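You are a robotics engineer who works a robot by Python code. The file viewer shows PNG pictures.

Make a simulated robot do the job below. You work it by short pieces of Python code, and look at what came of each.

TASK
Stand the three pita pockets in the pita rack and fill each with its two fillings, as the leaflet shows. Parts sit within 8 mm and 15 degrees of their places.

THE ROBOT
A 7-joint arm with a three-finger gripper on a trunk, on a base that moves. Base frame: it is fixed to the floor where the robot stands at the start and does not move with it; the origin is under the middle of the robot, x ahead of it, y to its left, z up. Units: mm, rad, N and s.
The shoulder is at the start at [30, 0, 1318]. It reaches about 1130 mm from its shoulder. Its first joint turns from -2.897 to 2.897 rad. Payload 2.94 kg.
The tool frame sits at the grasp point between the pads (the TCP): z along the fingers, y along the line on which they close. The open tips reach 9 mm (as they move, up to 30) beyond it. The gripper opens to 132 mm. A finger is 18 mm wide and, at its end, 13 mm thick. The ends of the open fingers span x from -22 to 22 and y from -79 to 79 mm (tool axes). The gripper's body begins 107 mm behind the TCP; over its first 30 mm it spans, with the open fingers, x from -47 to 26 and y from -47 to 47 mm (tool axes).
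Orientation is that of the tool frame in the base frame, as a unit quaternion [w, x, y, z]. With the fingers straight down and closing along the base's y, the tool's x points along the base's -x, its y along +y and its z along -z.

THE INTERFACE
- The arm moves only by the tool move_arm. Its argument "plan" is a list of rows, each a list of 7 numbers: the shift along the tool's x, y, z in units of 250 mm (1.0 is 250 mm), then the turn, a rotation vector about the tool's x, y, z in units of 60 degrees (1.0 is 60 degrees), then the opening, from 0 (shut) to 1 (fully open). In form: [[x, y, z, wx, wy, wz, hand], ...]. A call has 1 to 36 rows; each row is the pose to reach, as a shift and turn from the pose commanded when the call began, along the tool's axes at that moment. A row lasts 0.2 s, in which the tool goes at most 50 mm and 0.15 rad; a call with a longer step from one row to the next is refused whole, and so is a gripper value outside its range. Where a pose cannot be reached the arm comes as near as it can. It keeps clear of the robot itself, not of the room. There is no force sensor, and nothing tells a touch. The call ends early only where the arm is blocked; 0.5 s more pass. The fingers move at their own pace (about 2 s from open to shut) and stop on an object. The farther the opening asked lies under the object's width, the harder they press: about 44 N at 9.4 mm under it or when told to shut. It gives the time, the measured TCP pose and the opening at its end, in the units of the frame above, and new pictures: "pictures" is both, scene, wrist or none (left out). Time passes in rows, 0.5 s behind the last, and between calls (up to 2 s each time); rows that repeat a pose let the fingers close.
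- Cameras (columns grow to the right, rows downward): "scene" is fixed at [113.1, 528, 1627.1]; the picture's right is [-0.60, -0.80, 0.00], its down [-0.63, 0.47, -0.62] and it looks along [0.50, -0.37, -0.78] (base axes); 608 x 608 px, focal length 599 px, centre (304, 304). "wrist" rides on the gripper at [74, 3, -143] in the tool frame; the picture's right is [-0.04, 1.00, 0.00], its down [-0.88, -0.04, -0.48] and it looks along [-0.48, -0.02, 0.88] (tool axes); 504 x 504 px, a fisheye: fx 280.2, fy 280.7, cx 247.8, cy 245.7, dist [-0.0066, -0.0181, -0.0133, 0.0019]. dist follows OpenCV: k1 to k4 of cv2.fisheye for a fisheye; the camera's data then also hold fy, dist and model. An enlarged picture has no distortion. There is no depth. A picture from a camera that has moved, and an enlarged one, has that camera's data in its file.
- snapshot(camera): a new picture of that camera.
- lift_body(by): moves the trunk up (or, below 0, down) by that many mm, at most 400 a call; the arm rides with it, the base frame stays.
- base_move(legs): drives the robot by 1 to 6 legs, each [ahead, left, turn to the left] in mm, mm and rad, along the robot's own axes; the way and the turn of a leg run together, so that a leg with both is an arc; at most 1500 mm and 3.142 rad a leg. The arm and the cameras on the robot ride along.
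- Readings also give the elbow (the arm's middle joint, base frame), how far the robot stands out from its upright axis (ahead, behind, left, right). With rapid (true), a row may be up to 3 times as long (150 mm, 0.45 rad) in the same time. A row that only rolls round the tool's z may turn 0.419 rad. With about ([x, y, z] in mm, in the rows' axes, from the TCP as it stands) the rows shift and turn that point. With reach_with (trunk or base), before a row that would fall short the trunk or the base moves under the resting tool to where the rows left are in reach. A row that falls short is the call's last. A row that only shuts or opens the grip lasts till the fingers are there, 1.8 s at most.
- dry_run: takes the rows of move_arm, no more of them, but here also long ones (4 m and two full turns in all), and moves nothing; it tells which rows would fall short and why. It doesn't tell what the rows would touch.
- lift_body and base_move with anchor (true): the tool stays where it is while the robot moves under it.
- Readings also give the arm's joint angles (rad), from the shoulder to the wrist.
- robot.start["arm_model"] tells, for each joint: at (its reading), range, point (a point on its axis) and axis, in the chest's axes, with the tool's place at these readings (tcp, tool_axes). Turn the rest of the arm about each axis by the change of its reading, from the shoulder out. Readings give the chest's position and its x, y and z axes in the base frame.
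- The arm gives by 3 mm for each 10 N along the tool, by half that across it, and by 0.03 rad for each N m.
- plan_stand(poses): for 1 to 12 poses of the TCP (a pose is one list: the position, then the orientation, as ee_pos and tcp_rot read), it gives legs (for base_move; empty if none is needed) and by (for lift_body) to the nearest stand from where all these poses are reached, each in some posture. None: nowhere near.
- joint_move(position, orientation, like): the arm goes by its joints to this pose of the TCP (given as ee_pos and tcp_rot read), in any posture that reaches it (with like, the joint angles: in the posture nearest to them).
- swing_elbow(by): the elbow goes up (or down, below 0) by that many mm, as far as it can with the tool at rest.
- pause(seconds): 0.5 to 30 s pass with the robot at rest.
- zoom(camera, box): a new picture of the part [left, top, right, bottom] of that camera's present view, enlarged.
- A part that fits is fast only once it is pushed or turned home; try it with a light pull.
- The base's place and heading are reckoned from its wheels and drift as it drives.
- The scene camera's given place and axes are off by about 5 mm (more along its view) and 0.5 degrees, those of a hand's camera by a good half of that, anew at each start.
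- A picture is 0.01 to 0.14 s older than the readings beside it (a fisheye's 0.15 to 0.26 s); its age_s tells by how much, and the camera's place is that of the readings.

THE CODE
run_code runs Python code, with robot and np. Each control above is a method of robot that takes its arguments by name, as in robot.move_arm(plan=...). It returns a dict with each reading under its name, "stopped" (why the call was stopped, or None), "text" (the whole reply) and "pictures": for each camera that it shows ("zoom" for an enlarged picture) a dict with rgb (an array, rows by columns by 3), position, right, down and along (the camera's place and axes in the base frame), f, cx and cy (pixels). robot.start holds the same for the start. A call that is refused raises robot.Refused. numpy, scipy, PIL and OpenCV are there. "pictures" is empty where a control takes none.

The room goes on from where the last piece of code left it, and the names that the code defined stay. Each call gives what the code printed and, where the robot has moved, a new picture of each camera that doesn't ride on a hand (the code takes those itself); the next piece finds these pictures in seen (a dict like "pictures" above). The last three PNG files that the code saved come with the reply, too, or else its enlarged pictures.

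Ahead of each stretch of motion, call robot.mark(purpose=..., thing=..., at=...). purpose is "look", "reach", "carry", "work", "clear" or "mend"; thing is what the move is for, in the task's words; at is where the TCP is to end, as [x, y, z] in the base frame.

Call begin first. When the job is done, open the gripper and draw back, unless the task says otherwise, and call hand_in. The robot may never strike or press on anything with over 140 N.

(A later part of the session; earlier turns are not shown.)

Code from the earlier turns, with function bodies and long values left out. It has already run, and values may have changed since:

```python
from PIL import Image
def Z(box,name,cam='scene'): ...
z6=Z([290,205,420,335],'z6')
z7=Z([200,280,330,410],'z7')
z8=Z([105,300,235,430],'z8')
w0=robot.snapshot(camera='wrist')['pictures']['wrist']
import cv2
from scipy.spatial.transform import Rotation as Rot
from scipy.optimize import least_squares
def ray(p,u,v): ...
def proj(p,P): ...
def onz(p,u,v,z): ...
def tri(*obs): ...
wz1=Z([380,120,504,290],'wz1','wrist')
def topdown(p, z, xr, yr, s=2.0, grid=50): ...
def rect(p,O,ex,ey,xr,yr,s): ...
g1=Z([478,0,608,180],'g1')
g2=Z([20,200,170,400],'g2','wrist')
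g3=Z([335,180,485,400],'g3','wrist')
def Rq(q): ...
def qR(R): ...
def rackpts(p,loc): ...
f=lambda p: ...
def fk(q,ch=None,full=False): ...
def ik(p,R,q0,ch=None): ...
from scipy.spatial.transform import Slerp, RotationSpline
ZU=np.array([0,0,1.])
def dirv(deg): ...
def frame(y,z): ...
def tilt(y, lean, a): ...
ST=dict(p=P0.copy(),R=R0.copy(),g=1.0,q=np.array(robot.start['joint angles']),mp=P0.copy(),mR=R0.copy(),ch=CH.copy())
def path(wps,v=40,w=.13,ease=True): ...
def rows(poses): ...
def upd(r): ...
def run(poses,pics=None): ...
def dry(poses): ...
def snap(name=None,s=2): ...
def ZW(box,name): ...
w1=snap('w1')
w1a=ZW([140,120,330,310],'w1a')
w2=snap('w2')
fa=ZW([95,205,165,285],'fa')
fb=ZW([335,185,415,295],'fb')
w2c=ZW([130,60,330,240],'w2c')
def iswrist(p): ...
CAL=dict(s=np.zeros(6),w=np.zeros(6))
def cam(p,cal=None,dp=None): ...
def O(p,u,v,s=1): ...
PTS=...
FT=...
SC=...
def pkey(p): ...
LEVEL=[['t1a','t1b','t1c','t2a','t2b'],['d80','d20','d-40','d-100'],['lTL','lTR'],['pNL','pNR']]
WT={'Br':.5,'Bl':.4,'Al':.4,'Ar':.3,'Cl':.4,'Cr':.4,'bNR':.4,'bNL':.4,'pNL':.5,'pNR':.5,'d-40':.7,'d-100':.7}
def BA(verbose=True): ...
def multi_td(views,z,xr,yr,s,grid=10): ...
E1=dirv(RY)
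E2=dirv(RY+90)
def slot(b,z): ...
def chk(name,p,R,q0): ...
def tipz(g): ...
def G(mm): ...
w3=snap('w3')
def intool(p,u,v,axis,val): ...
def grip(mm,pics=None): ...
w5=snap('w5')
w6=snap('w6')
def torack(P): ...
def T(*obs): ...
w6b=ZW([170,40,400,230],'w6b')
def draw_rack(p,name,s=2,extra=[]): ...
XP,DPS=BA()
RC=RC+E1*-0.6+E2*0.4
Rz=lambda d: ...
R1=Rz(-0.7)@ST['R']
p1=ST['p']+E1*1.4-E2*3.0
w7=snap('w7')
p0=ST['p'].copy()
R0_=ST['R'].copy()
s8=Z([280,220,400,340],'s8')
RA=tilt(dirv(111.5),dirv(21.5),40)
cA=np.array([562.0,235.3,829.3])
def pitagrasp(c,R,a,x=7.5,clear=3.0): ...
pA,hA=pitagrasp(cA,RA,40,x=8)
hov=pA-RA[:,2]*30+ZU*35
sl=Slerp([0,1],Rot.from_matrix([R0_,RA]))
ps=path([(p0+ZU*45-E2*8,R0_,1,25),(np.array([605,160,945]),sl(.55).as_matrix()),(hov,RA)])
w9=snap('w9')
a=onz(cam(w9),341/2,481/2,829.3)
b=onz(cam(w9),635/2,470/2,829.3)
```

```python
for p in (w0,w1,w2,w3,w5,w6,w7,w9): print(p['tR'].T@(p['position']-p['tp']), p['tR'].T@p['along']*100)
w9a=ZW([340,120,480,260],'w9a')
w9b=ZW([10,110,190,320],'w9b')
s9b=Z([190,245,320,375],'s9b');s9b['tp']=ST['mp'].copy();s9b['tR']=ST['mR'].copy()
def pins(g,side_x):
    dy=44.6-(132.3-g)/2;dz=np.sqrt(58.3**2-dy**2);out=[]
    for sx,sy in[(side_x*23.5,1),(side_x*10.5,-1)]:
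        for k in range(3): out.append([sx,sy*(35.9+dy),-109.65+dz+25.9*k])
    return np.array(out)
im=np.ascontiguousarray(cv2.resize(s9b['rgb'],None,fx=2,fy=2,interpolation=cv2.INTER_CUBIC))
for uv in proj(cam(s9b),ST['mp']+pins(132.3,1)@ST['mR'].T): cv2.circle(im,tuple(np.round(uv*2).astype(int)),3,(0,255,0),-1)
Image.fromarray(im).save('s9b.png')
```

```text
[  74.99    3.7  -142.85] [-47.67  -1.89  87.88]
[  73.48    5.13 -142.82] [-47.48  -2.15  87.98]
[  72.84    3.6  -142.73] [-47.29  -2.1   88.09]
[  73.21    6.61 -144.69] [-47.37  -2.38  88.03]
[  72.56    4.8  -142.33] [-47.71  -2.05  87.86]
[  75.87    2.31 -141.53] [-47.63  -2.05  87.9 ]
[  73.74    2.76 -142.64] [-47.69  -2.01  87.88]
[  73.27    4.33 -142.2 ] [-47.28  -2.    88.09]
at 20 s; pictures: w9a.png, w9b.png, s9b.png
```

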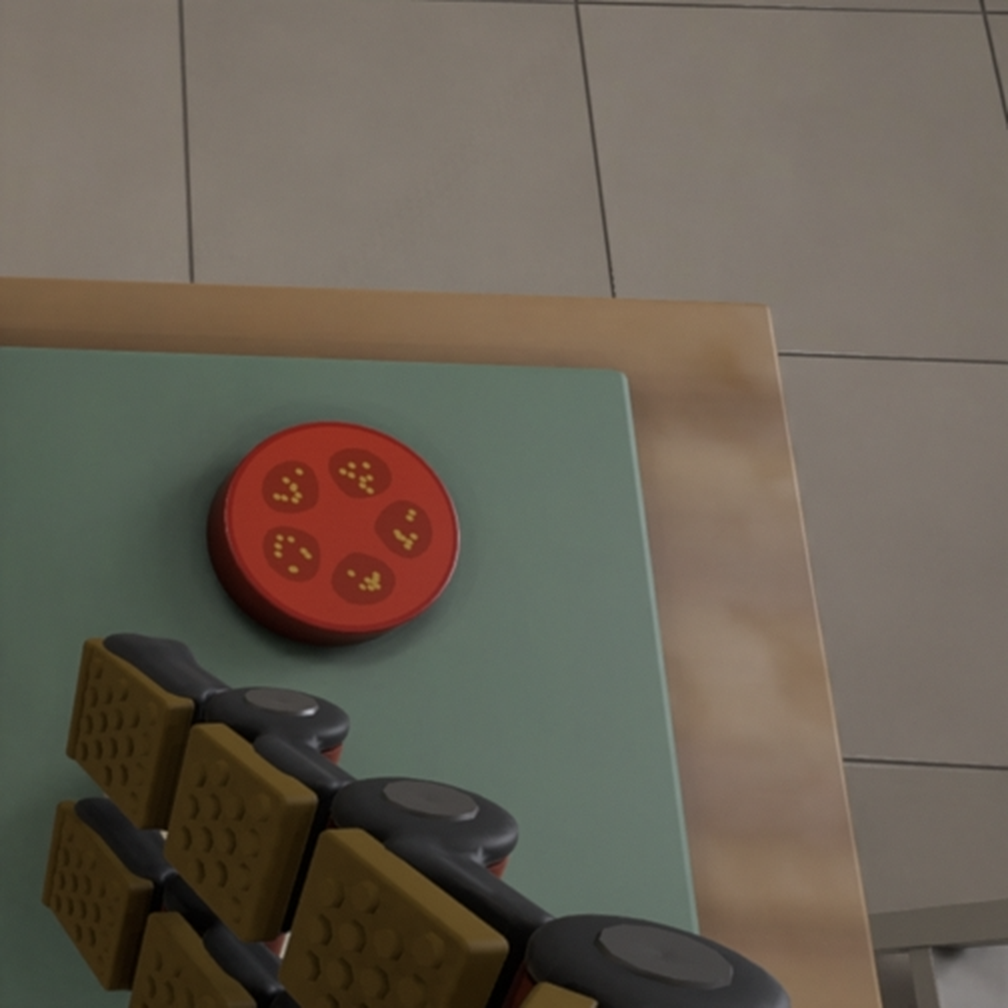

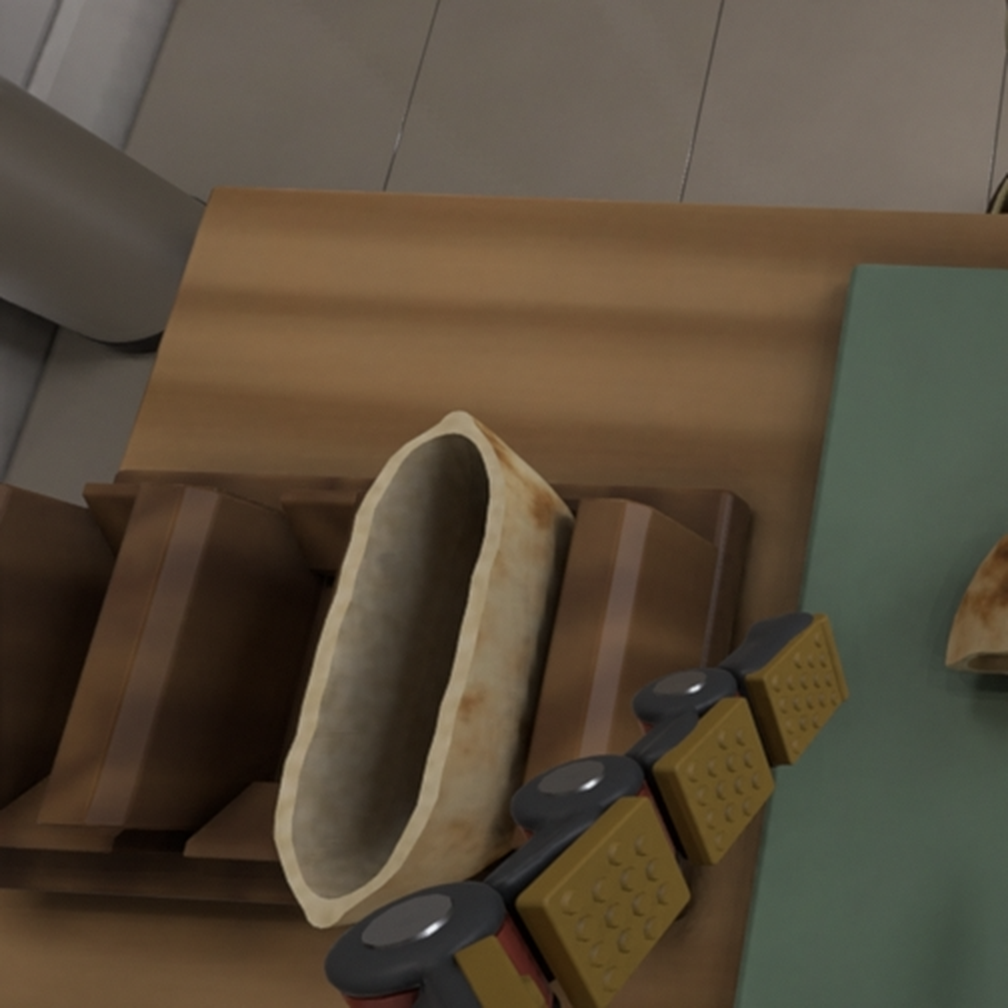

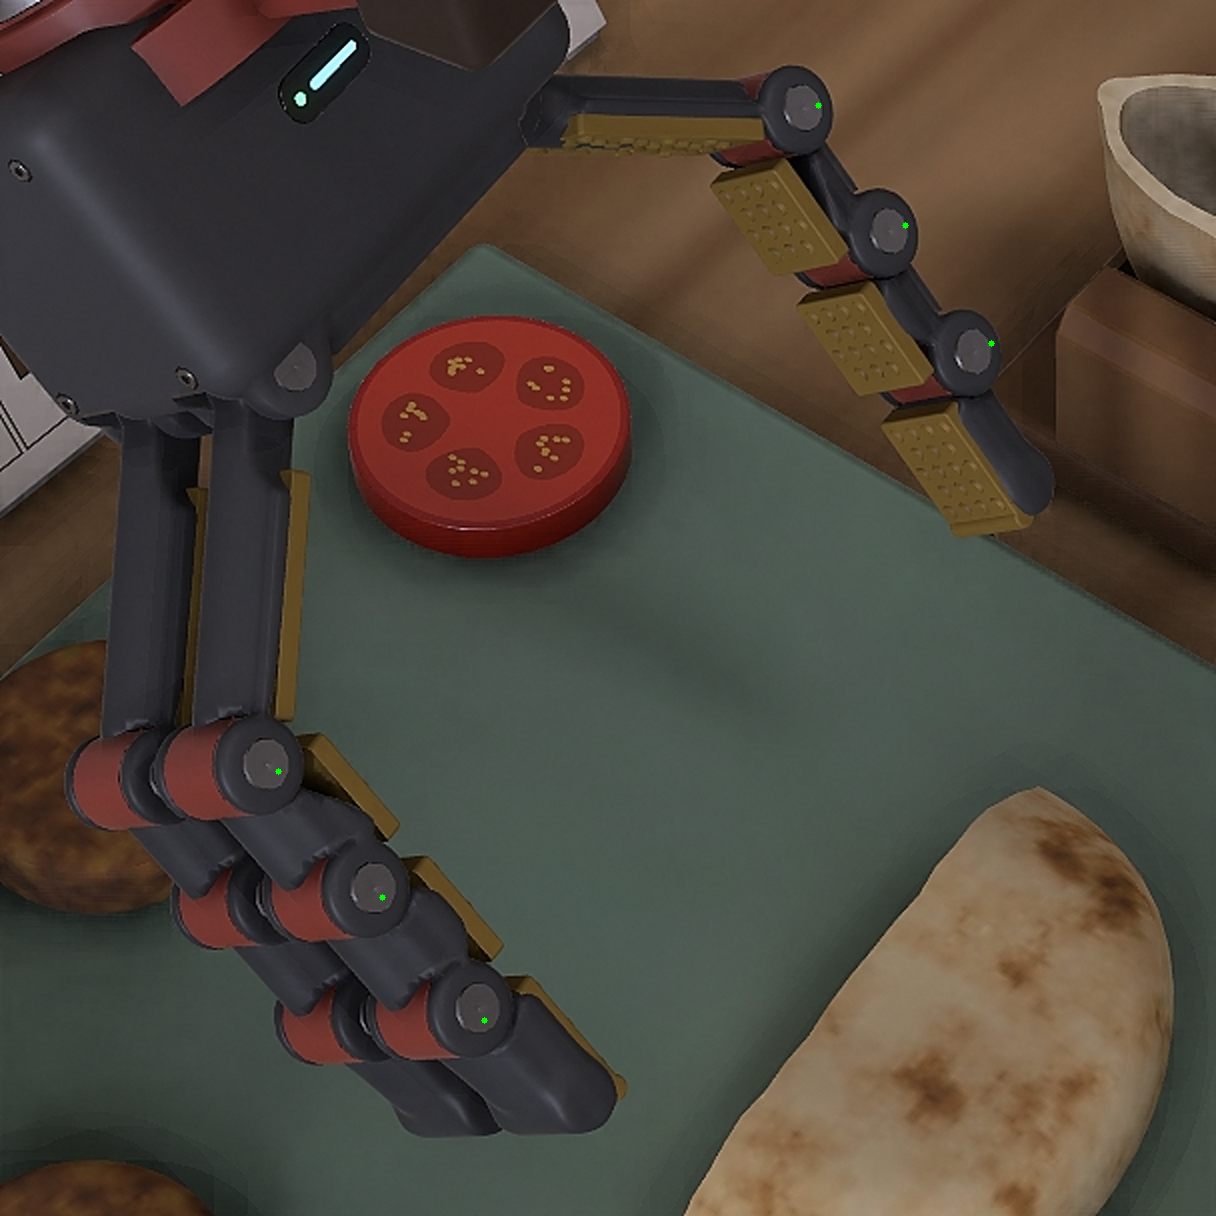

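```python
ws=(w0,w1,w2,w3,w5,w6,w7,w9)
MP0=np.mean([p['tR'].T@(p['position']-p['tp']) for p in ws],0)
MR0=Rot.from_matrix([p['tR'].T@np.c_[p['right'],p['down'],p['along']] for p in ws]).mean().as_matrix()
print(MP0,MR0.T)
def cam(p,cal=None,dp=None):
    cal=cal or CAL; c=dict(p)
    if iswrist(p):
        if dp is None: dp=DPS.get(pkey(p),np.zeros(6))
        R=Rot.from_rotvec(dp[3:]).as_matrix()@p['tR']; c['position']=p['tp']+dp[:3]+R@(MP0+cal['w'][:3])
        M=R@Rot.from_rotvec(cal['w'][3:]).as_matrix()@MR0; c['right'],c['down'],c['along']=M.T
    else:
        D=Rot.from_rotvec(cal['s'][3:]).as_matrix(); c['position']=p['position']+cal['s'][:3]
        for k in('right','down','along'): c[k]=D@p[k]
    return c
PTS['t1a'].append(O(w9a,292,553,2));PTS['t1b'].append(O(w9a,360,473,2));PTS['t1c'].append(O(w9a,364,579,2))
PTS['t2a'].append(O(s9b,549,452,2));PTS['t2b'].append(O(s9b,464,474,2))
PTS['bNL'].append(O(w9a,626,371,2));PTS['bNR'].append(O(w9b,857,265,2))
PTS['Ar']=[O(z7,474,230),O(w9,341,481,2),O(w6b,285,771,2)];PTS['Al']=[O(z7,280,487),O(w2c,834,512,2),O(w9,635,470,2)]
PTS['Cl']=[O(z8,44,392),O(wz1,453,385)]
PTS['P1n']=[O(s8,441,335),O(w9b,458,411,2)];PTS['P1f']=[O(s8,139,174),O(w9b,322,928,2)];WT['P1n']=WT['P1f']=.5
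PTS['d100']=[O(z6,259,460),O(w1a,882,374,2),O(w9b,651,507,2)];LEVEL[1].append('d100')
SC+= [((1,0),O(s9b,19,171,2)),((1,1),O(s9b,187,378,2)),((-1,1),O(s9b,68,404,2))]
# knuckle pins, open hand: (side,k)
PN=[((1,0),O(g1,578,664,1.6)),((1,1),O(g1,546,748,1.6)),((1,2),O(g1,522,835,1.6)),((-1,0),O(g1,932,427,1.6)),((-1,1),O(g1,893,516,1.6)),((-1,2),O(g1,854,600,1.6)),
((1,0),O(g3,443,277,1.6)),((1,1),O(g3,306,186,1.6)),((1,2),O(fb,717,271,2)),((-1,2),O(fa,82,526,2)),((-1,0),O(g2,333,361,1.6)),((-1,1),O(g2,469,240,1.6)),
((1,0),O(s9b,266,765,2)),((1,1),O(s9b,374,888,2)),((1,2),O(s9b,478,1008,2)),((-1,0),O(s9b,803,106,2)),((-1,1),O(s9b,890,230,2)),((-1,2),O(s9b,975,351,2))]
def res1(c,u,v,P):
    o,d=ray(c,u,v);e=P-o;dist=np.linalg.norm(e);e=e/dist;cr=np.cross(d,e)*dist;return cr/(.25+.0003*dist)
def BA(verbose=True):
    global FP
    keys=sorted({pkey(o[0]) for v in PTS.values() for o in v if iswrist(o[0])}|{pkey(o[1][0]) for o in FT+SC+PN}); names=list(PTS)
    X0=np.array([tri(*[(cam(o[0]),o[1],o[2]) for o in PTS[n]])[0] for n in names]);NF=17
    def unpack(x):
        cal=dict(s=x[:6],w=x[6:12]);fp=x[12:12+NF];dps=dict(zip(keys,x[12+NF:12+NF+6*len(keys)].reshape(-1,6)));X=x[12+NF+6*len(keys):].reshape(-1,3);return cal,fp,dps,X
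    def f(x,det=False):
        cal,fp,dps,X=unpack(x);r=[];cache={};lab=[]
        def C(p):
            if id(p) not in cache: cache[id(p)]=cam(p,cal,dps[pkey(p)] if iswrist(p) else None)
            return cache[id(p)]
        RR={k:Rot.from_rotvec(d[3:]).as_matrix() for k,d in dps.items()}
        def W(p,loc):
            k=pkey(p);return p['tp']+dps[k][:3]+RR[k]@p['tR']@np.array(loc)
        for n,P in zip(names,X):
            for p,u,v in PTS[n]: r.append(res1(C(p),u,v,P)*WT.get(n,1));lab.append(n)
        for (xx,sd,k),(p,u,v) in FT:
            c0={9:0,-9:0,22:13,4:13,-4:-13,-22:-13}[xx]
            r.append(res1(C(p),u,v,W(p,[c0/13*fp[9]+(xx-c0)/9*fp[8],sd*(fp[7] if k else fp[0]),fp[1+k]])));lab.append('F')
        for (sx,k),(p,u,v) in SC: r.append(res1(C(p),u,v,W(p,[sx*fp[3],fp[4],fp[5+k]])));lab.append('S')
        for (sd,k),(p,u,v) in PN: r.append(res1(C(p),u,v,W(p,[fp[10]+(fp[9] if sd>0 else 0),sd*fp[11+k],fp[14+k]])));lab.append('P')
        if det: return ' '.join('%s:%.1f'%(l,np.linalg.norm(a)) for l,a in zip(lab,r) if np.linalg.norm(a)>1.2)
        r+= [cal['s'][:3]/5,cal['s'][3:]/.007,cal['w'][:3]/2.5,cal['w'][3:]/.004,[(fp[0]-66.2)/.4,(fp[1]-8.7)/.5,(fp[4]-47)/1,(fp[8]-8.5)/.5,(fp[9]-13)/.4]]
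        for d in dps.values(): r+=[d[:3]/1.3,d[3:]/.003]
        D=dict(zip(names,X))
        for L in LEVEL:
            zz=np.array([D[n][2] for n in L]);r.append((zz-zz.mean())/.2)
        return np.concatenate(r)
    x0=np.r_[CAL['s'],CAL['w'],66.4,9,-15,17,47,-160,-120,67,8.5,13,10.5,81,80.5,80,-72,-46,-20,np.zeros(6*len(keys)),X0.ravel()]
    r=least_squares(f,x0,loss='soft_l1',x_scale='jac',max_nfev=20);cal,fp,dps,X=unpack(r.x)
    CAL.update(cal);FP=fp
    if verbose:
        print('scene',cal['s'][:3],np.degrees(cal['s'][3:]),'wrist',MP0+cal['w'][:3],np.degrees(cal['w'][3:]),'fp',fp)
        for k,d in dps.items():print(np.array(k),d[:3],np.degrees(d[3:]))
        print(f(r.x,True))
        print('; '.join('%s %s'%(n,P) for n,P in zip(names,X)))
    return dict(zip(names,X)),dps
DPS={}
XP,DPS=BA()
for n in['d100','d80','d20','d-40','d-100','d40','d40f','d-20','P1n','P1f']:print(n,torack(XP[n]))
```

```text
[  73.74    4.15 -142.72] [[-0.04  1.   -0.  ]
 [-0.88 -0.04 -0.48]
 [-0.48 -0.02  0.88]]
scene [-4.82  1.28  5.03] [-0.09 -0.23 -0.1 ] wrist [  71.7     5.4  -137.83] [ 0.36 -0.07 -0.08] fp [  65.99    8.31  -15.7    16.94   46.54 -159.04 -119.11   67.8     8.89   12.96    9.82   80.19   79.6    78.69  -71.73  -45.73  -19.45]
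[ 495.3 -208.5 1092. ] [0.01 0.15 0.01] [0.1  0.09 0.01]
[ 534.1   16.3 1002.4] [0.84 0.95 0.78] [-0.22 -0.06  0.02]
[563.3 253.9 916.1] [-0.96 -1.24  0.12] [ 0.1  -0.06 -0.2 ]
[575.6 242.5 900.7] [ 1.74  0.69 -0.74] [ 0.3  -0.03  0.05]
[630.6  60.1 913.2] [-0.91 -0.85 -0.41] [-0.07  0.07  0.07]
Br:1.4 Bl:2.0 Bl:1.3 Al:1.2 d80:1.9 d-40:1.5 d-100:1.9 pNR:1.9 pNR:2.0 bNR:2.7 bNR:1.7 t1c:1.4 t2b:1.5 F:1.5 F:1.5 P:2.3 P:2.2
lTL [828.24 280.86 898.37]; lTR [858.67 147.97 898.3 ]; lBR [815.35 138.13 821.37]; l3a [770.81 422.72 857.05]; l3b [771.63 320.84 818.75]; lfr [811.43 130.27 810.46]; Br [614.01 199.81 828.12]; Bl [587.21 320.05 830.36]; Al [539.42 290.87 830.79]; Ar [584.88 176.04 828.36]; Cl [672.94 472.8  833.31]; Cr [703.3  352.52 828.69]; d80 [579.66  74.26 845.63]; d20 [597.92  17.07 845.76]; d-40 [615.7  -40.25 845.77]; d-100 [633.   -96.7  845.78]; pNL [556.36  86.9  809.71]; pNR [ 616.15 -103.26  809.72]; bNR [470.56  87.35 807.09]; bNL [370.22 427.13 810.32]; t1a [450.42 358.59 819.32]; t1b [425.4  368.47 819.29]; t1c [451.35 375.19 819.33]; t2a [711.08 199.38 819.3 ]; t2b [715.88 215.11 819.29]; lBL [785.27 271.51 821.57]; d40 [591.01  35.08 845.93]; d40f [676.06  62.59 841.29]; d-20 [608.63 -21.78 845.44]; Ptn [567.57  51.31 912.37]; Ptf [684.46  90.14 912.15]; P1n [570.45  49.61 863.92]; P1f [687.46  87.13 868.22]; d100 [574.09  92.39 845.74]
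d100 [-44.22  97.92 845.74]
d80 [-44.36  78.95 845.63]
d20 [-44.15  18.91 845.76]
d-40 [-44.42 -41.09 845.77]
d-100 [ -44.9  -100.13  845.78]
d40 [-45.32  38.17 845.93]
d40f [ 44.07  38.84 841.29]
d-20 [-45.61 -21.36 845.44]
P1n [-60.55  58.21 863.92]
P1f [ 62.32  58.81 868.22]
at 20 s; pictures: none, as the robot has not moved
```

```python
RC=RC+E1*0.6-E2*1.1
cA=np.array([562.15,233.45,829.0])
pA,hA=pitagrasp(cA,RA,40,x=8,clear=2.7);print(pA,hA)
cmd=pA-np.array([-0.3,1.4,2.0])
run(path([(cmd-RA[:,2]*12+ZU*12,RA),(cmd,RA,None,14)],v=25))
w10=snap('w10')
for n in('Ar','Al'): print(proj(cam(w10),XP[n])*2)
s10=Z([215,280,345,410],'s10')
```

```text
[560.03 232.62 838.73] [-8.    0.    5.99]
t 21.1 stop None pos [558.7 232.  839.1] err [-1.63  0.78  2.37] rerr [ 0.2  -0.22  0.15] gap 132.1 q [-0.4   1.15  0.55  0.66  0.02  1.48  0.02] chz 1288.6
[[294.31 508.22]]
[[696.78 493.65]]
at 21 s; pictures: scene, w10.png, s10.png
```

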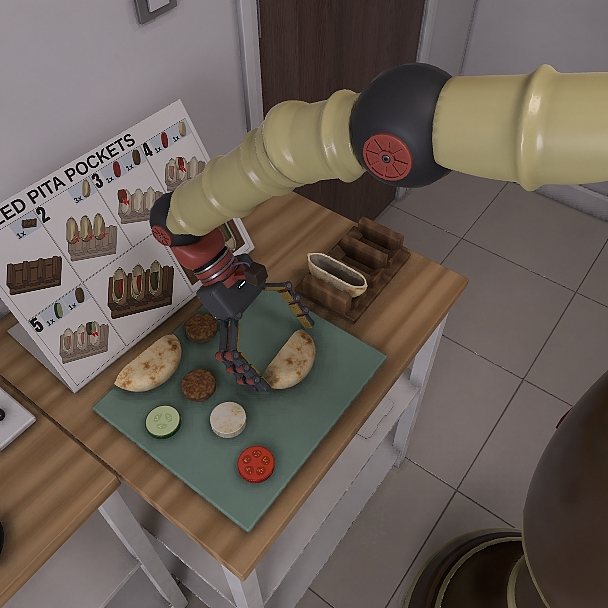

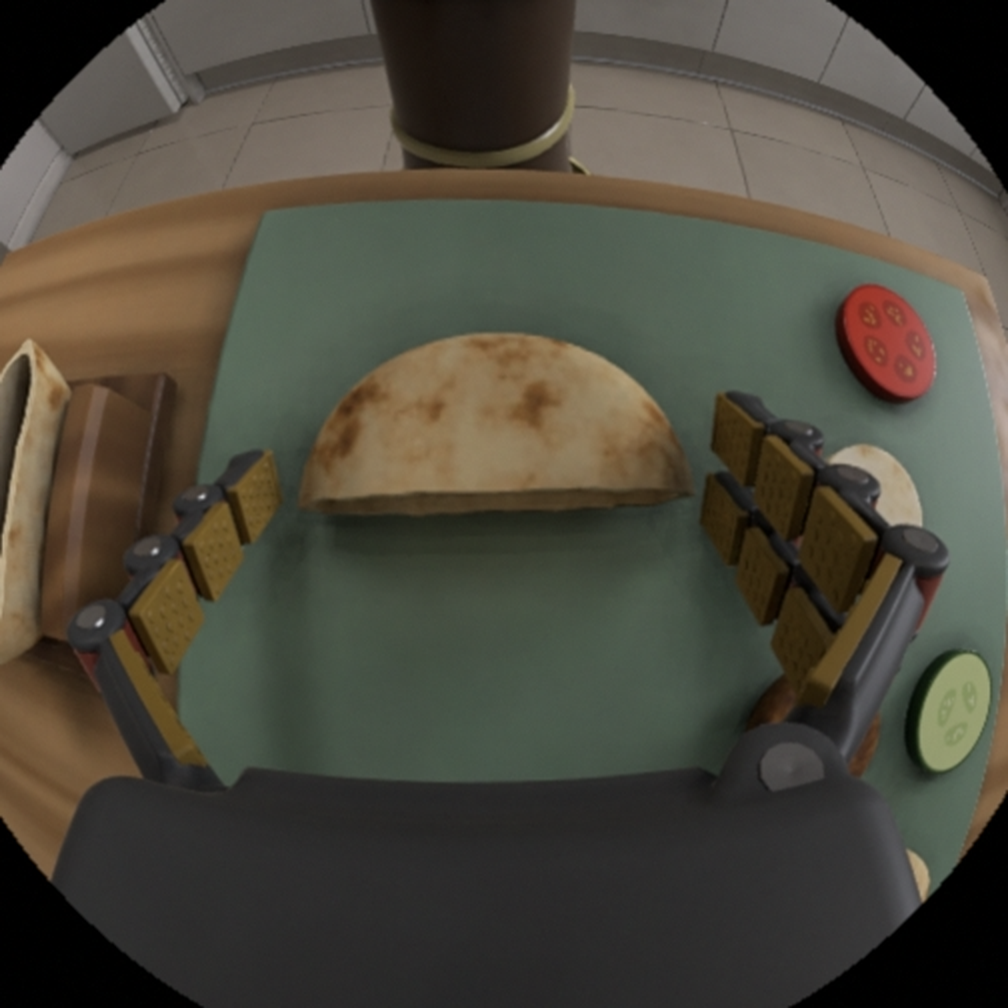

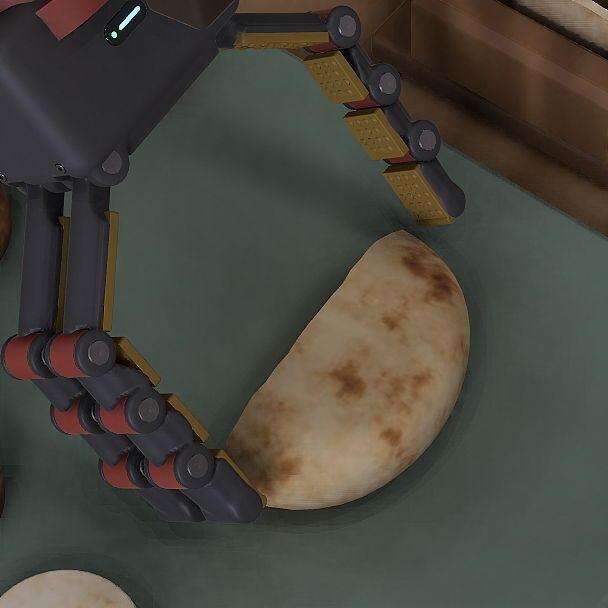

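```python
def toolray(p,u,v):
    c=dict(p);c['position']=MP0+CAL['w'][:3];M=Rot.from_rotvec(CAL['w'][3:]).as_matrix()@MR0;c['right'],c['down'],c['along']=M.T;return ray(c,u,v)
def tips_tool(p,a,b,L=123.5):
    o,d1=toolray(p,*a);o,d2=toolray(p,*b)
    d1=d1/d1[2];d2=d2/d2[2];t=L/np.linalg.norm(d1-d2);return o+t*d1,o+t*d2
print(tips_tool(w3,(283/2,457/2),(690/2,437/2)))
print(tips_tool(w6,(288/2,457/2),(694/2,439/2)))
w10a=ZW([135,150,365,330],'w10a')
print(tips_tool(w10,(299/2,503/2),(694/2,493/2)))
```

```text
(array([  5.89, -63.73,  10.48]), array([ 7.48, 59.76, 10.48]))
(array([  5.61, -62.22,  10.88]), array([ 6.63, 61.27, 10.88]))
(array([ -9.31, -60.89,   8.49]), array([-10.54,  62.61,   8.49]))
at 21 s; pictures: w10a.png
```

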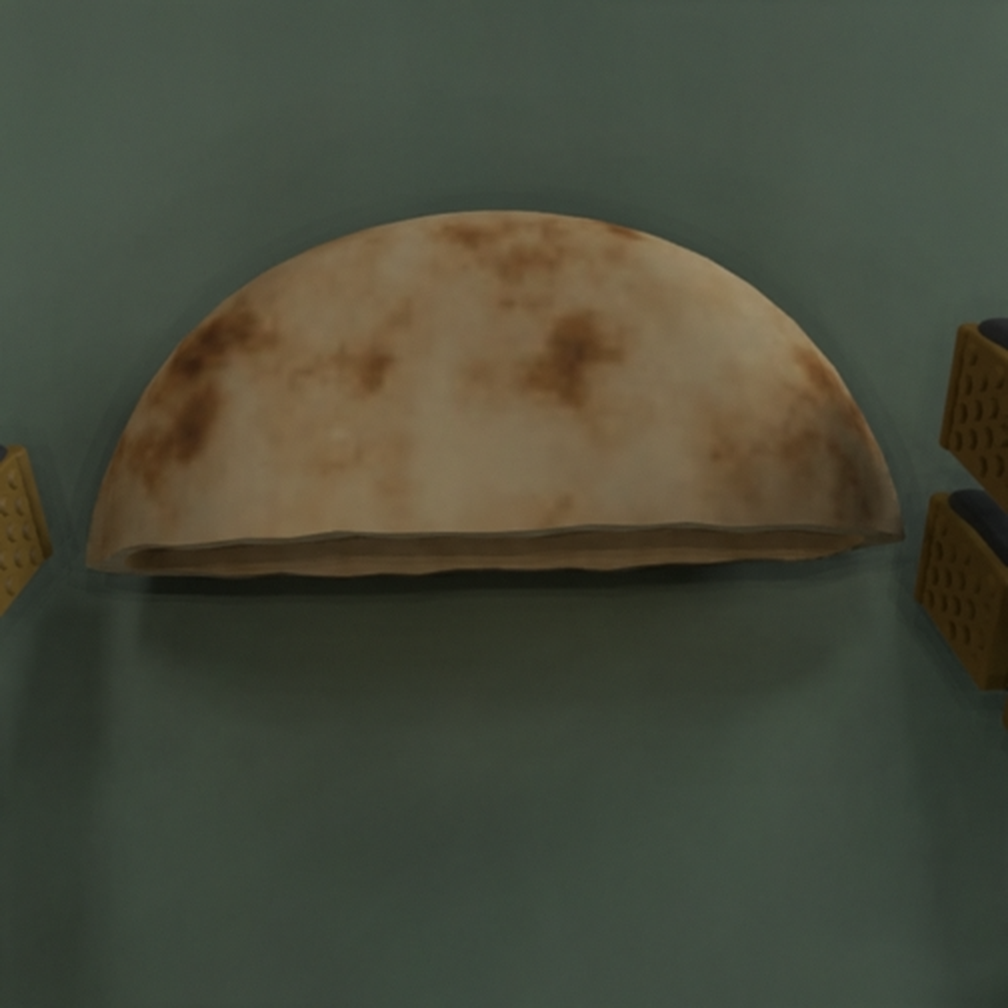

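```python
grip(117)
robot.mark(purpose='carry',thing='pita pocket',at=list(map(float,slot(0,870))))
run(path([(ST['p']+np.array([2,-4,55]),ST['R'])],v=28))
w11=snap('w11')
```

```text
t 22.1 stop None pos [558.4 232.3 839.6] err [-1.93  1.08  2.87] rerr [0.22 0.05 0.01] gap 123.3 q [-0.4   1.15  0.55  0.66  0.02  1.48  0.02] chz 1288.7
t 23.2 stop None pos [558.3 225.8 894.5] err [-4.03 -1.42  2.77] rerr [-0.03 -0.   -0.02] gap 123.3 q [-0.4   1.02  0.57  0.74  0.01  1.5   0.02] chz 1288.6
at 23 s; pictures: scene, w11.png
```

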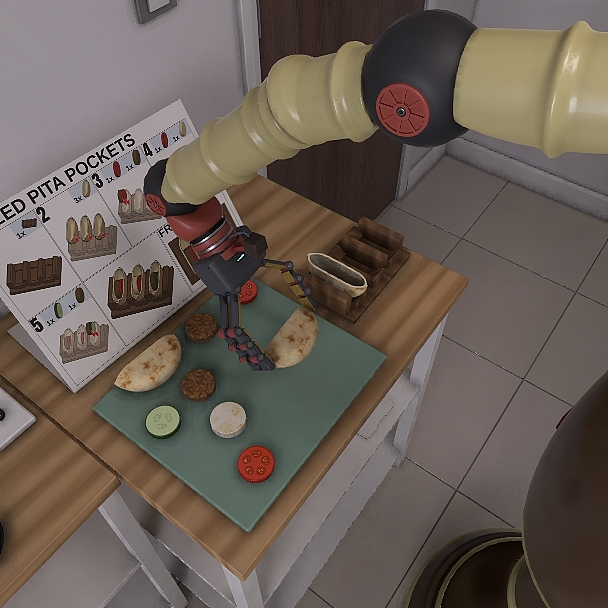

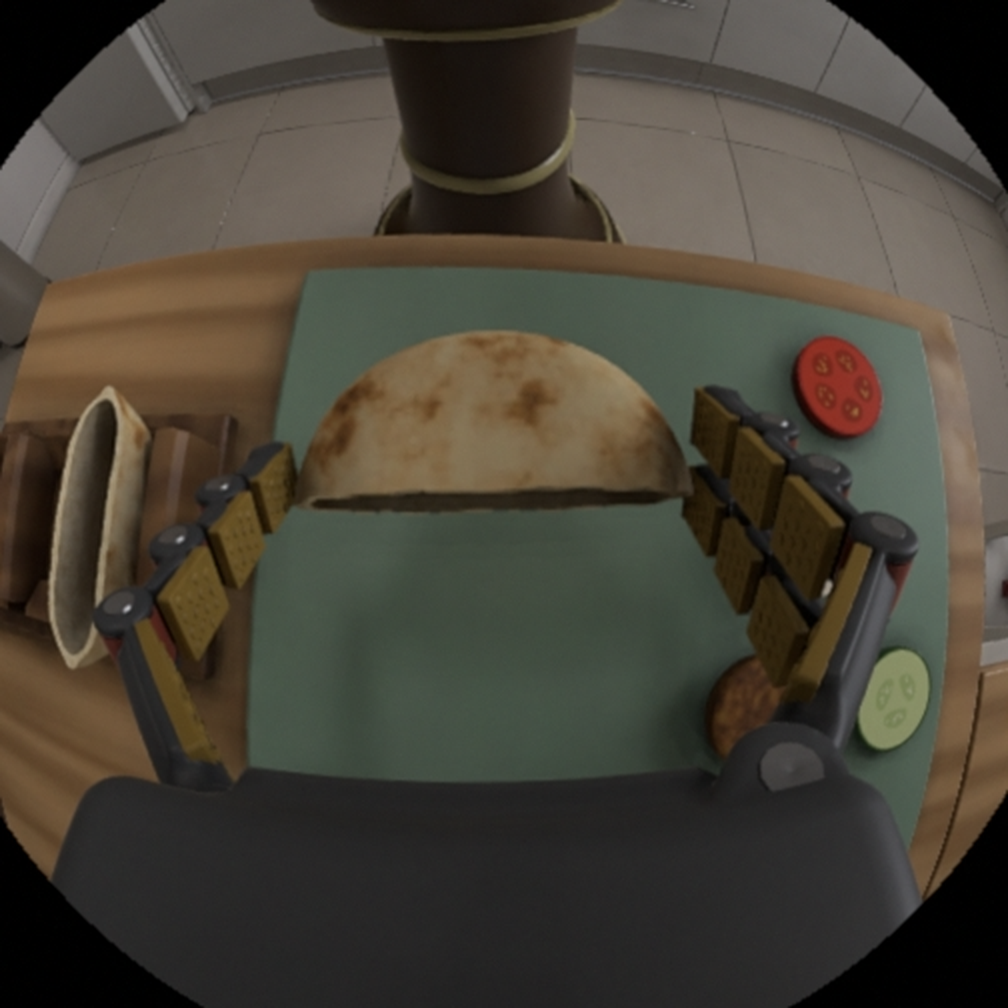

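```python
t1,t2=tips_tool(w11,(296/2,502/2),(693/2,492/2));print(t1,t2)
hold=(t1+t2)/2
RP=Rz(-0.5)@tilt(E1,E2,50)
tgt=slot(0,916)-RP@hold-np.array([-1,0.5,2.0])
sl=Slerp([0,1],Rot.from_matrix([ST['R'],RP]))
ps=path([(np.array([598,140,958]),sl(.55).as_matrix()),(tgt+ZU*28+E2*6,sl(.97).as_matrix()),(tgt,RP,None,20)])
dry(ps)
q=ST['q']
for p,R,g in ps[::3]+[ps[-1]]: q=chk('',p,R,q)
```

```text
[ -8.55 -61.53   7.82] [-9.8  61.96  7.82]
19 every row is in reach
 [-0.39  1.01  0.58  0.75  0.    1.47  0.07] err 0.000 wrist [ 716.09  285.7  1110.16] elbow [ 413.13  161.57 1364.96]
 [-0.38  0.75  0.7   0.92 -0.08  1.23  0.4 ] err 0.000 wrist [ 677.24  264.1  1169.06] elbow [ 384.01  146.54 1437.96]
 [-0.38  0.56  0.81  1.04 -0.23  1.04  0.78] err 0.000 wrist [ 637.24  249.81 1202.1 ] elbow [ 353.29  135.15 1481.99]
 [-0.39  0.44  0.93  1.08 -0.46  0.92  1.25] err 0.000 wrist [ 602.69  242.67 1204.58] elbow [ 330.09  129.34 1496.04]
 [-0.38  0.39  1.06  1.04 -0.75  0.9   1.74] err 0.000 wrist [ 585.68  225.79 1180.73] elbow [ 321.45  120.62 1482.77]
 [-0.36  0.42  1.17  0.93 -0.99  0.98  2.21] err 0.000 wrist [ 583.08  214.2  1137.11] elbow [ 325.92  116.77 1447.73]
 [-0.37  0.54  1.2   0.82 -1.09  1.04  2.45] err 0.000 wrist [ 583.81  218.55 1084.26] elbow [ 338.09  123.64 1404.76]
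 [-0.37  0.54  1.2   0.82 -1.09  1.04  2.45] err 0.000 wrist [ 583.81  218.55 1084.26] elbow [ 338.09  123.64 1404.76]
at 23 s; pictures: scene
```

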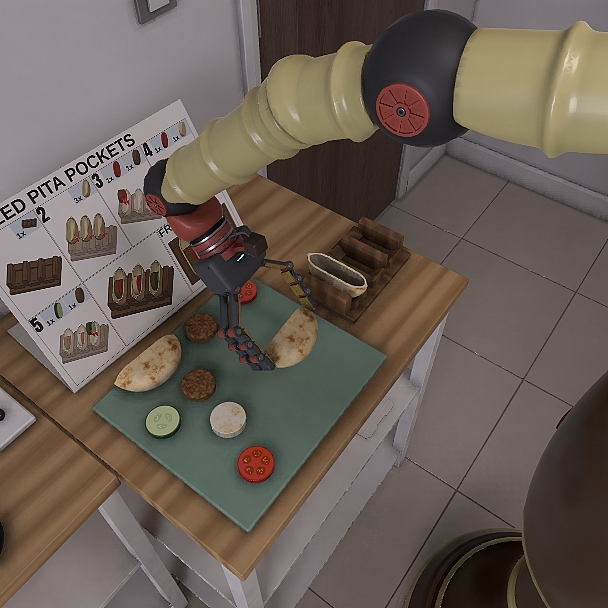

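```python
run(ps)
w12=snap('w12')
def ZS(box,name):
    p=Z(box,name);p['tp']=ST['mp'].copy();p['tR']=ST['mR'].copy();Image.fromarray(p['rgb']).resize((1216,1216),Image.LANCZOS).save(name+'.png');return p
s12=ZS([280,185,430,335],'s12')
w12a=ZW([130,110,370,330],'w12a')
```

```text
t 27.4 stop None pos [641.4  23.5 913.6] err [-2.53  1.26  1.6 ] rerr [ 0.05 -0.43  0.35] gap 123.3 q [-0.38  0.52  1.15  0.9  -1.1   1.03  2.48] chz 1286.7
at 27 s; pictures: scene, w12.png, s12.png, w12a.png
```

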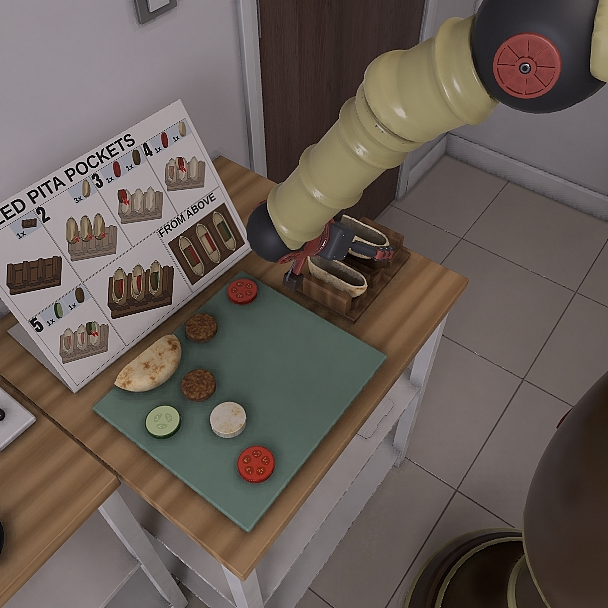

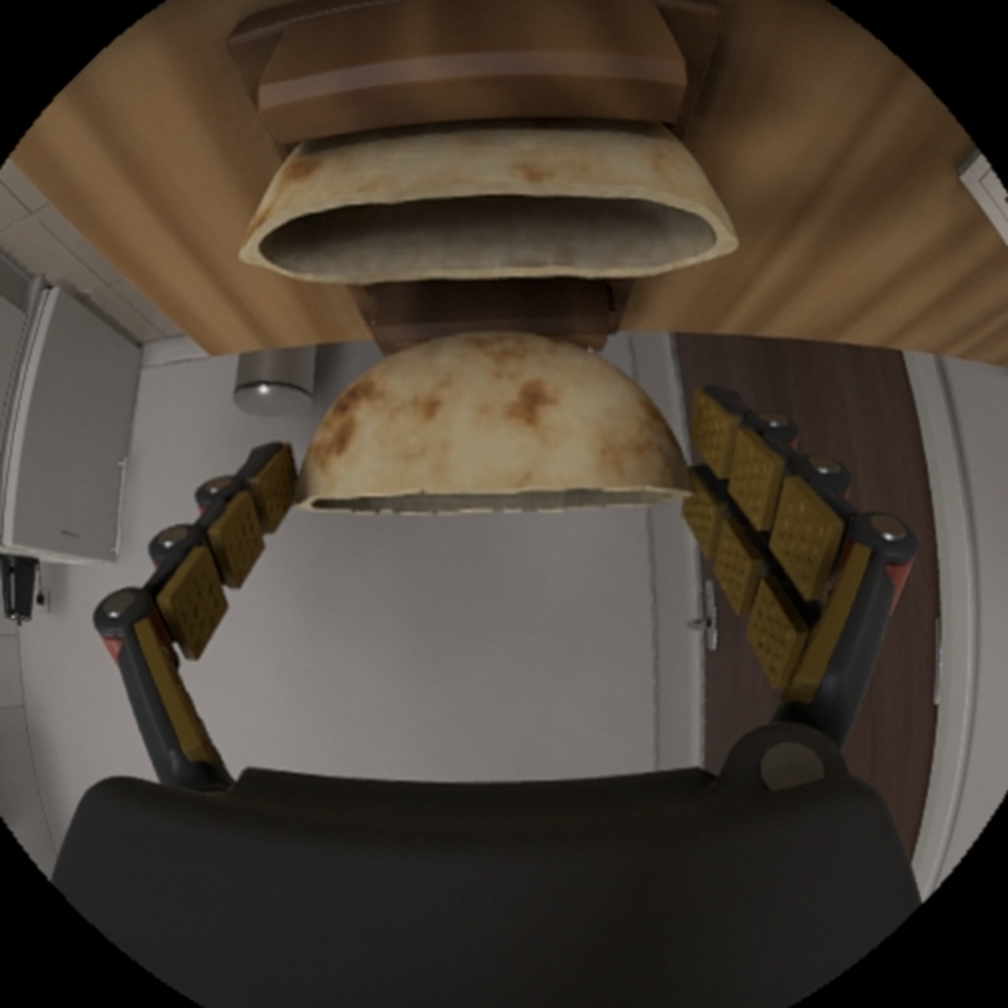

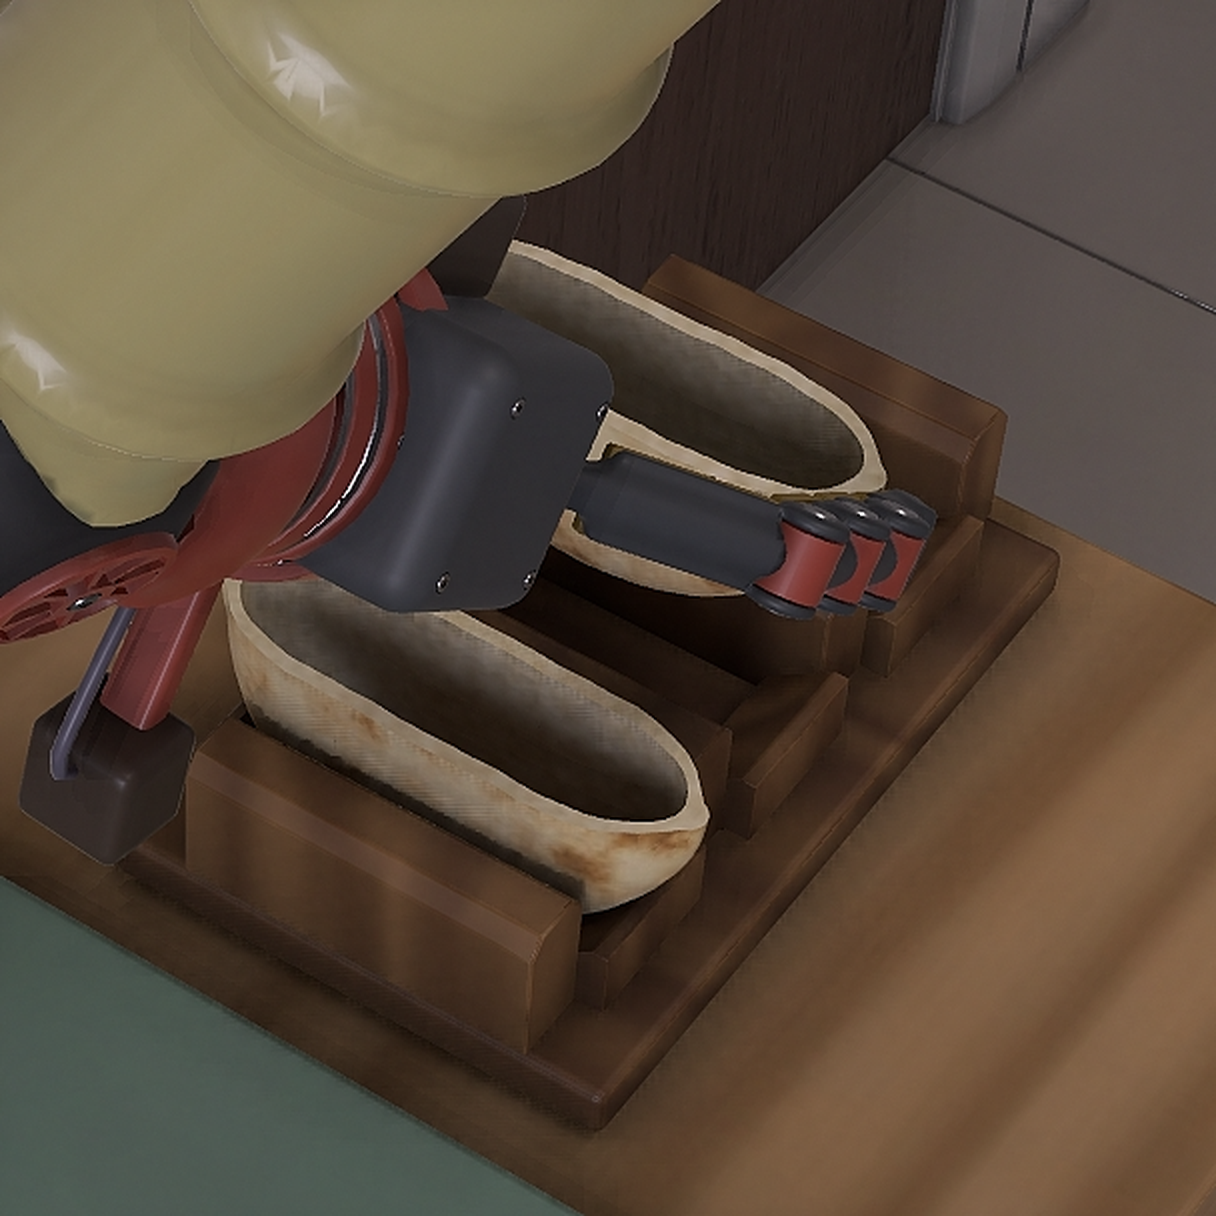

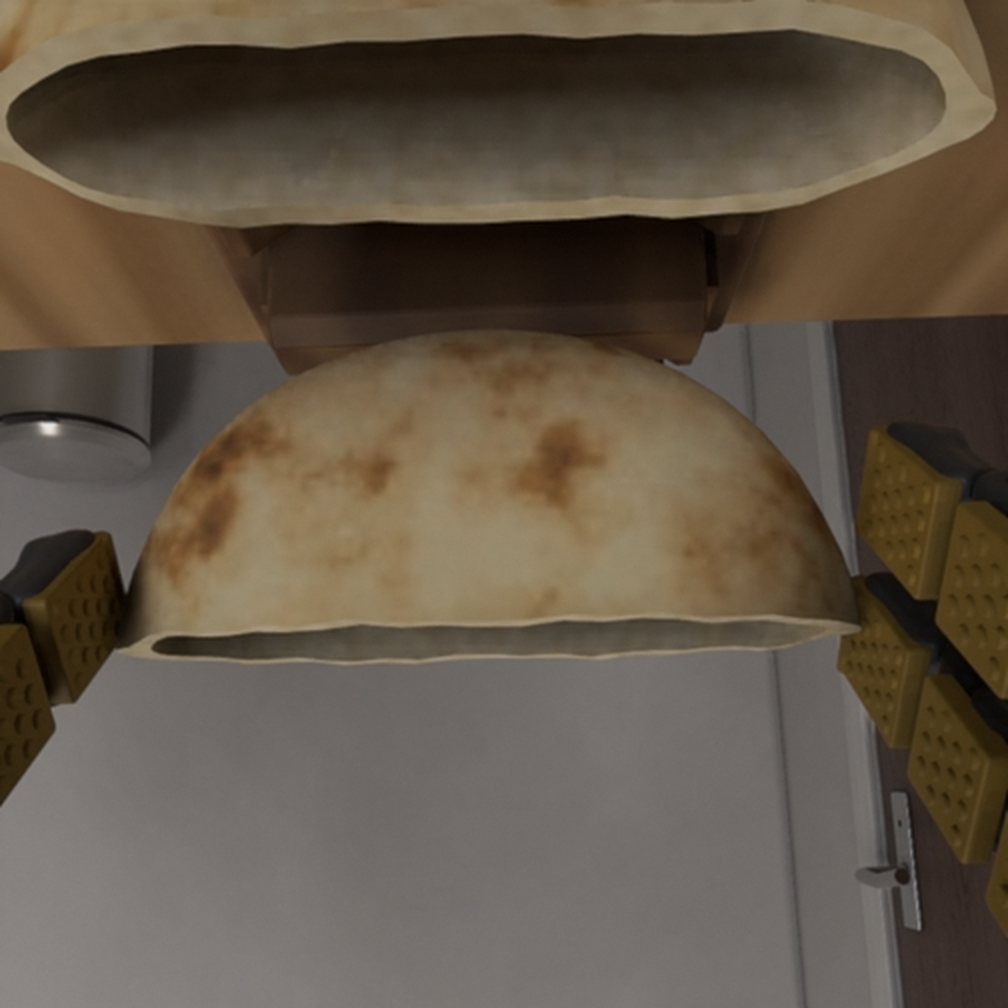

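```python
def rk(a,b,z): return RC+E1*a+E2*b+ZU*z
def refine(wobs=[],sobs=[],sig=1.5):
    p0=(wobs+sobs)[0][1][0]
    def f(d,det=False):
        r=[];R=Rot.from_rotvec(d[3:]).as_matrix()@p0['tR']
        for P,(p,u,v) in wobs: r.append(res1(cam(p,None,d),u,v,np.array(P))*.6)
        for L,(p,u,v) in sobs: r.append(res1(cam(p),u,v,p0['tp']+d[:3]+R@np.array(L)))
        if det:return np.array([np.linalg.norm(x) for x in r])
        return np.concatenate(r+[d[:3]/sig,d[3:]/.003])
    d=least_squares(f,np.zeros(6),loss='soft_l1',x_scale='jac').x;DPS[pkey(p0)]=d
    print('dp',d[:3],np.degrees(d[3:]),'res',f(d,True));return p0['tp']+d[:3],Rot.from_rotvec(d[3:]).as_matrix()@p0['tR']
def screw(sx,sy,k): return [sx*FP[3],sy*FP[4],FP[5+k]]
tp,tR=refine([(XP['P1n'],O(w12,240,257,2)),(XP['P1f'],O(w12,738,243,2)),(rk(-45,100,845.7),O(w12,258,88,2)),(rk(45,100,845.7),O(w12,683,62,2))],
 [(screw(-1,-1,0),O(s12,517,408,2)),(screw(-1,-1,1),O(s12,603,411,2)),(screw(1,-1,0),O(s12,443,582,2)),(screw(1,-1,1),O(s12,529,580,2))])
t1,t2=tips_tool(w12a,(116/2,651/2),(861/2,628/2));print(t1,t2)
for t in(t1,t2):print(torack(tp+tR@t))
X,e_=T(O(s12,886,484,2),O(w12a,116,651,2));print(torack(X),e_)
```

```text
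dp [-0.33  1.48  1.45] [-0.03  0.08 -0.03] res [1.54 2.76 0.91 2.01 0.51 0.24 0.14 0.23]
[ -9.32 -61.95   6.21] [-9.74 61.55  6.21]
[-63.21   4.05 917.84]
[ 60.28   3.38 918.92]
[-64.08   1.85 917.47] [0.1, 0.1]
at 27 s; pictures: none, as the robot has not moved
```

```python
p1=ST['p']+E1*1.6-E2*3.0
run(path([(p1-ZU*20,ST['R']),(p1-ZU*49.5,ST['R'],None,12)],v=18))
w13=snap('w13')
s13=ZS([280,200,430,350],'s13')
```

```text
t 28.8 stop None pos [644.2  18.5 865.5] err [-2.16 -1.36  3.  ] rerr [-0.14 -0.16  0.2 ] gap 123.3 q [-0.37  0.65  1.15  0.82 -1.13  1.01  2.52] chz 1286.7
at 29 s; pictures: scene, w13.png, s13.png
```

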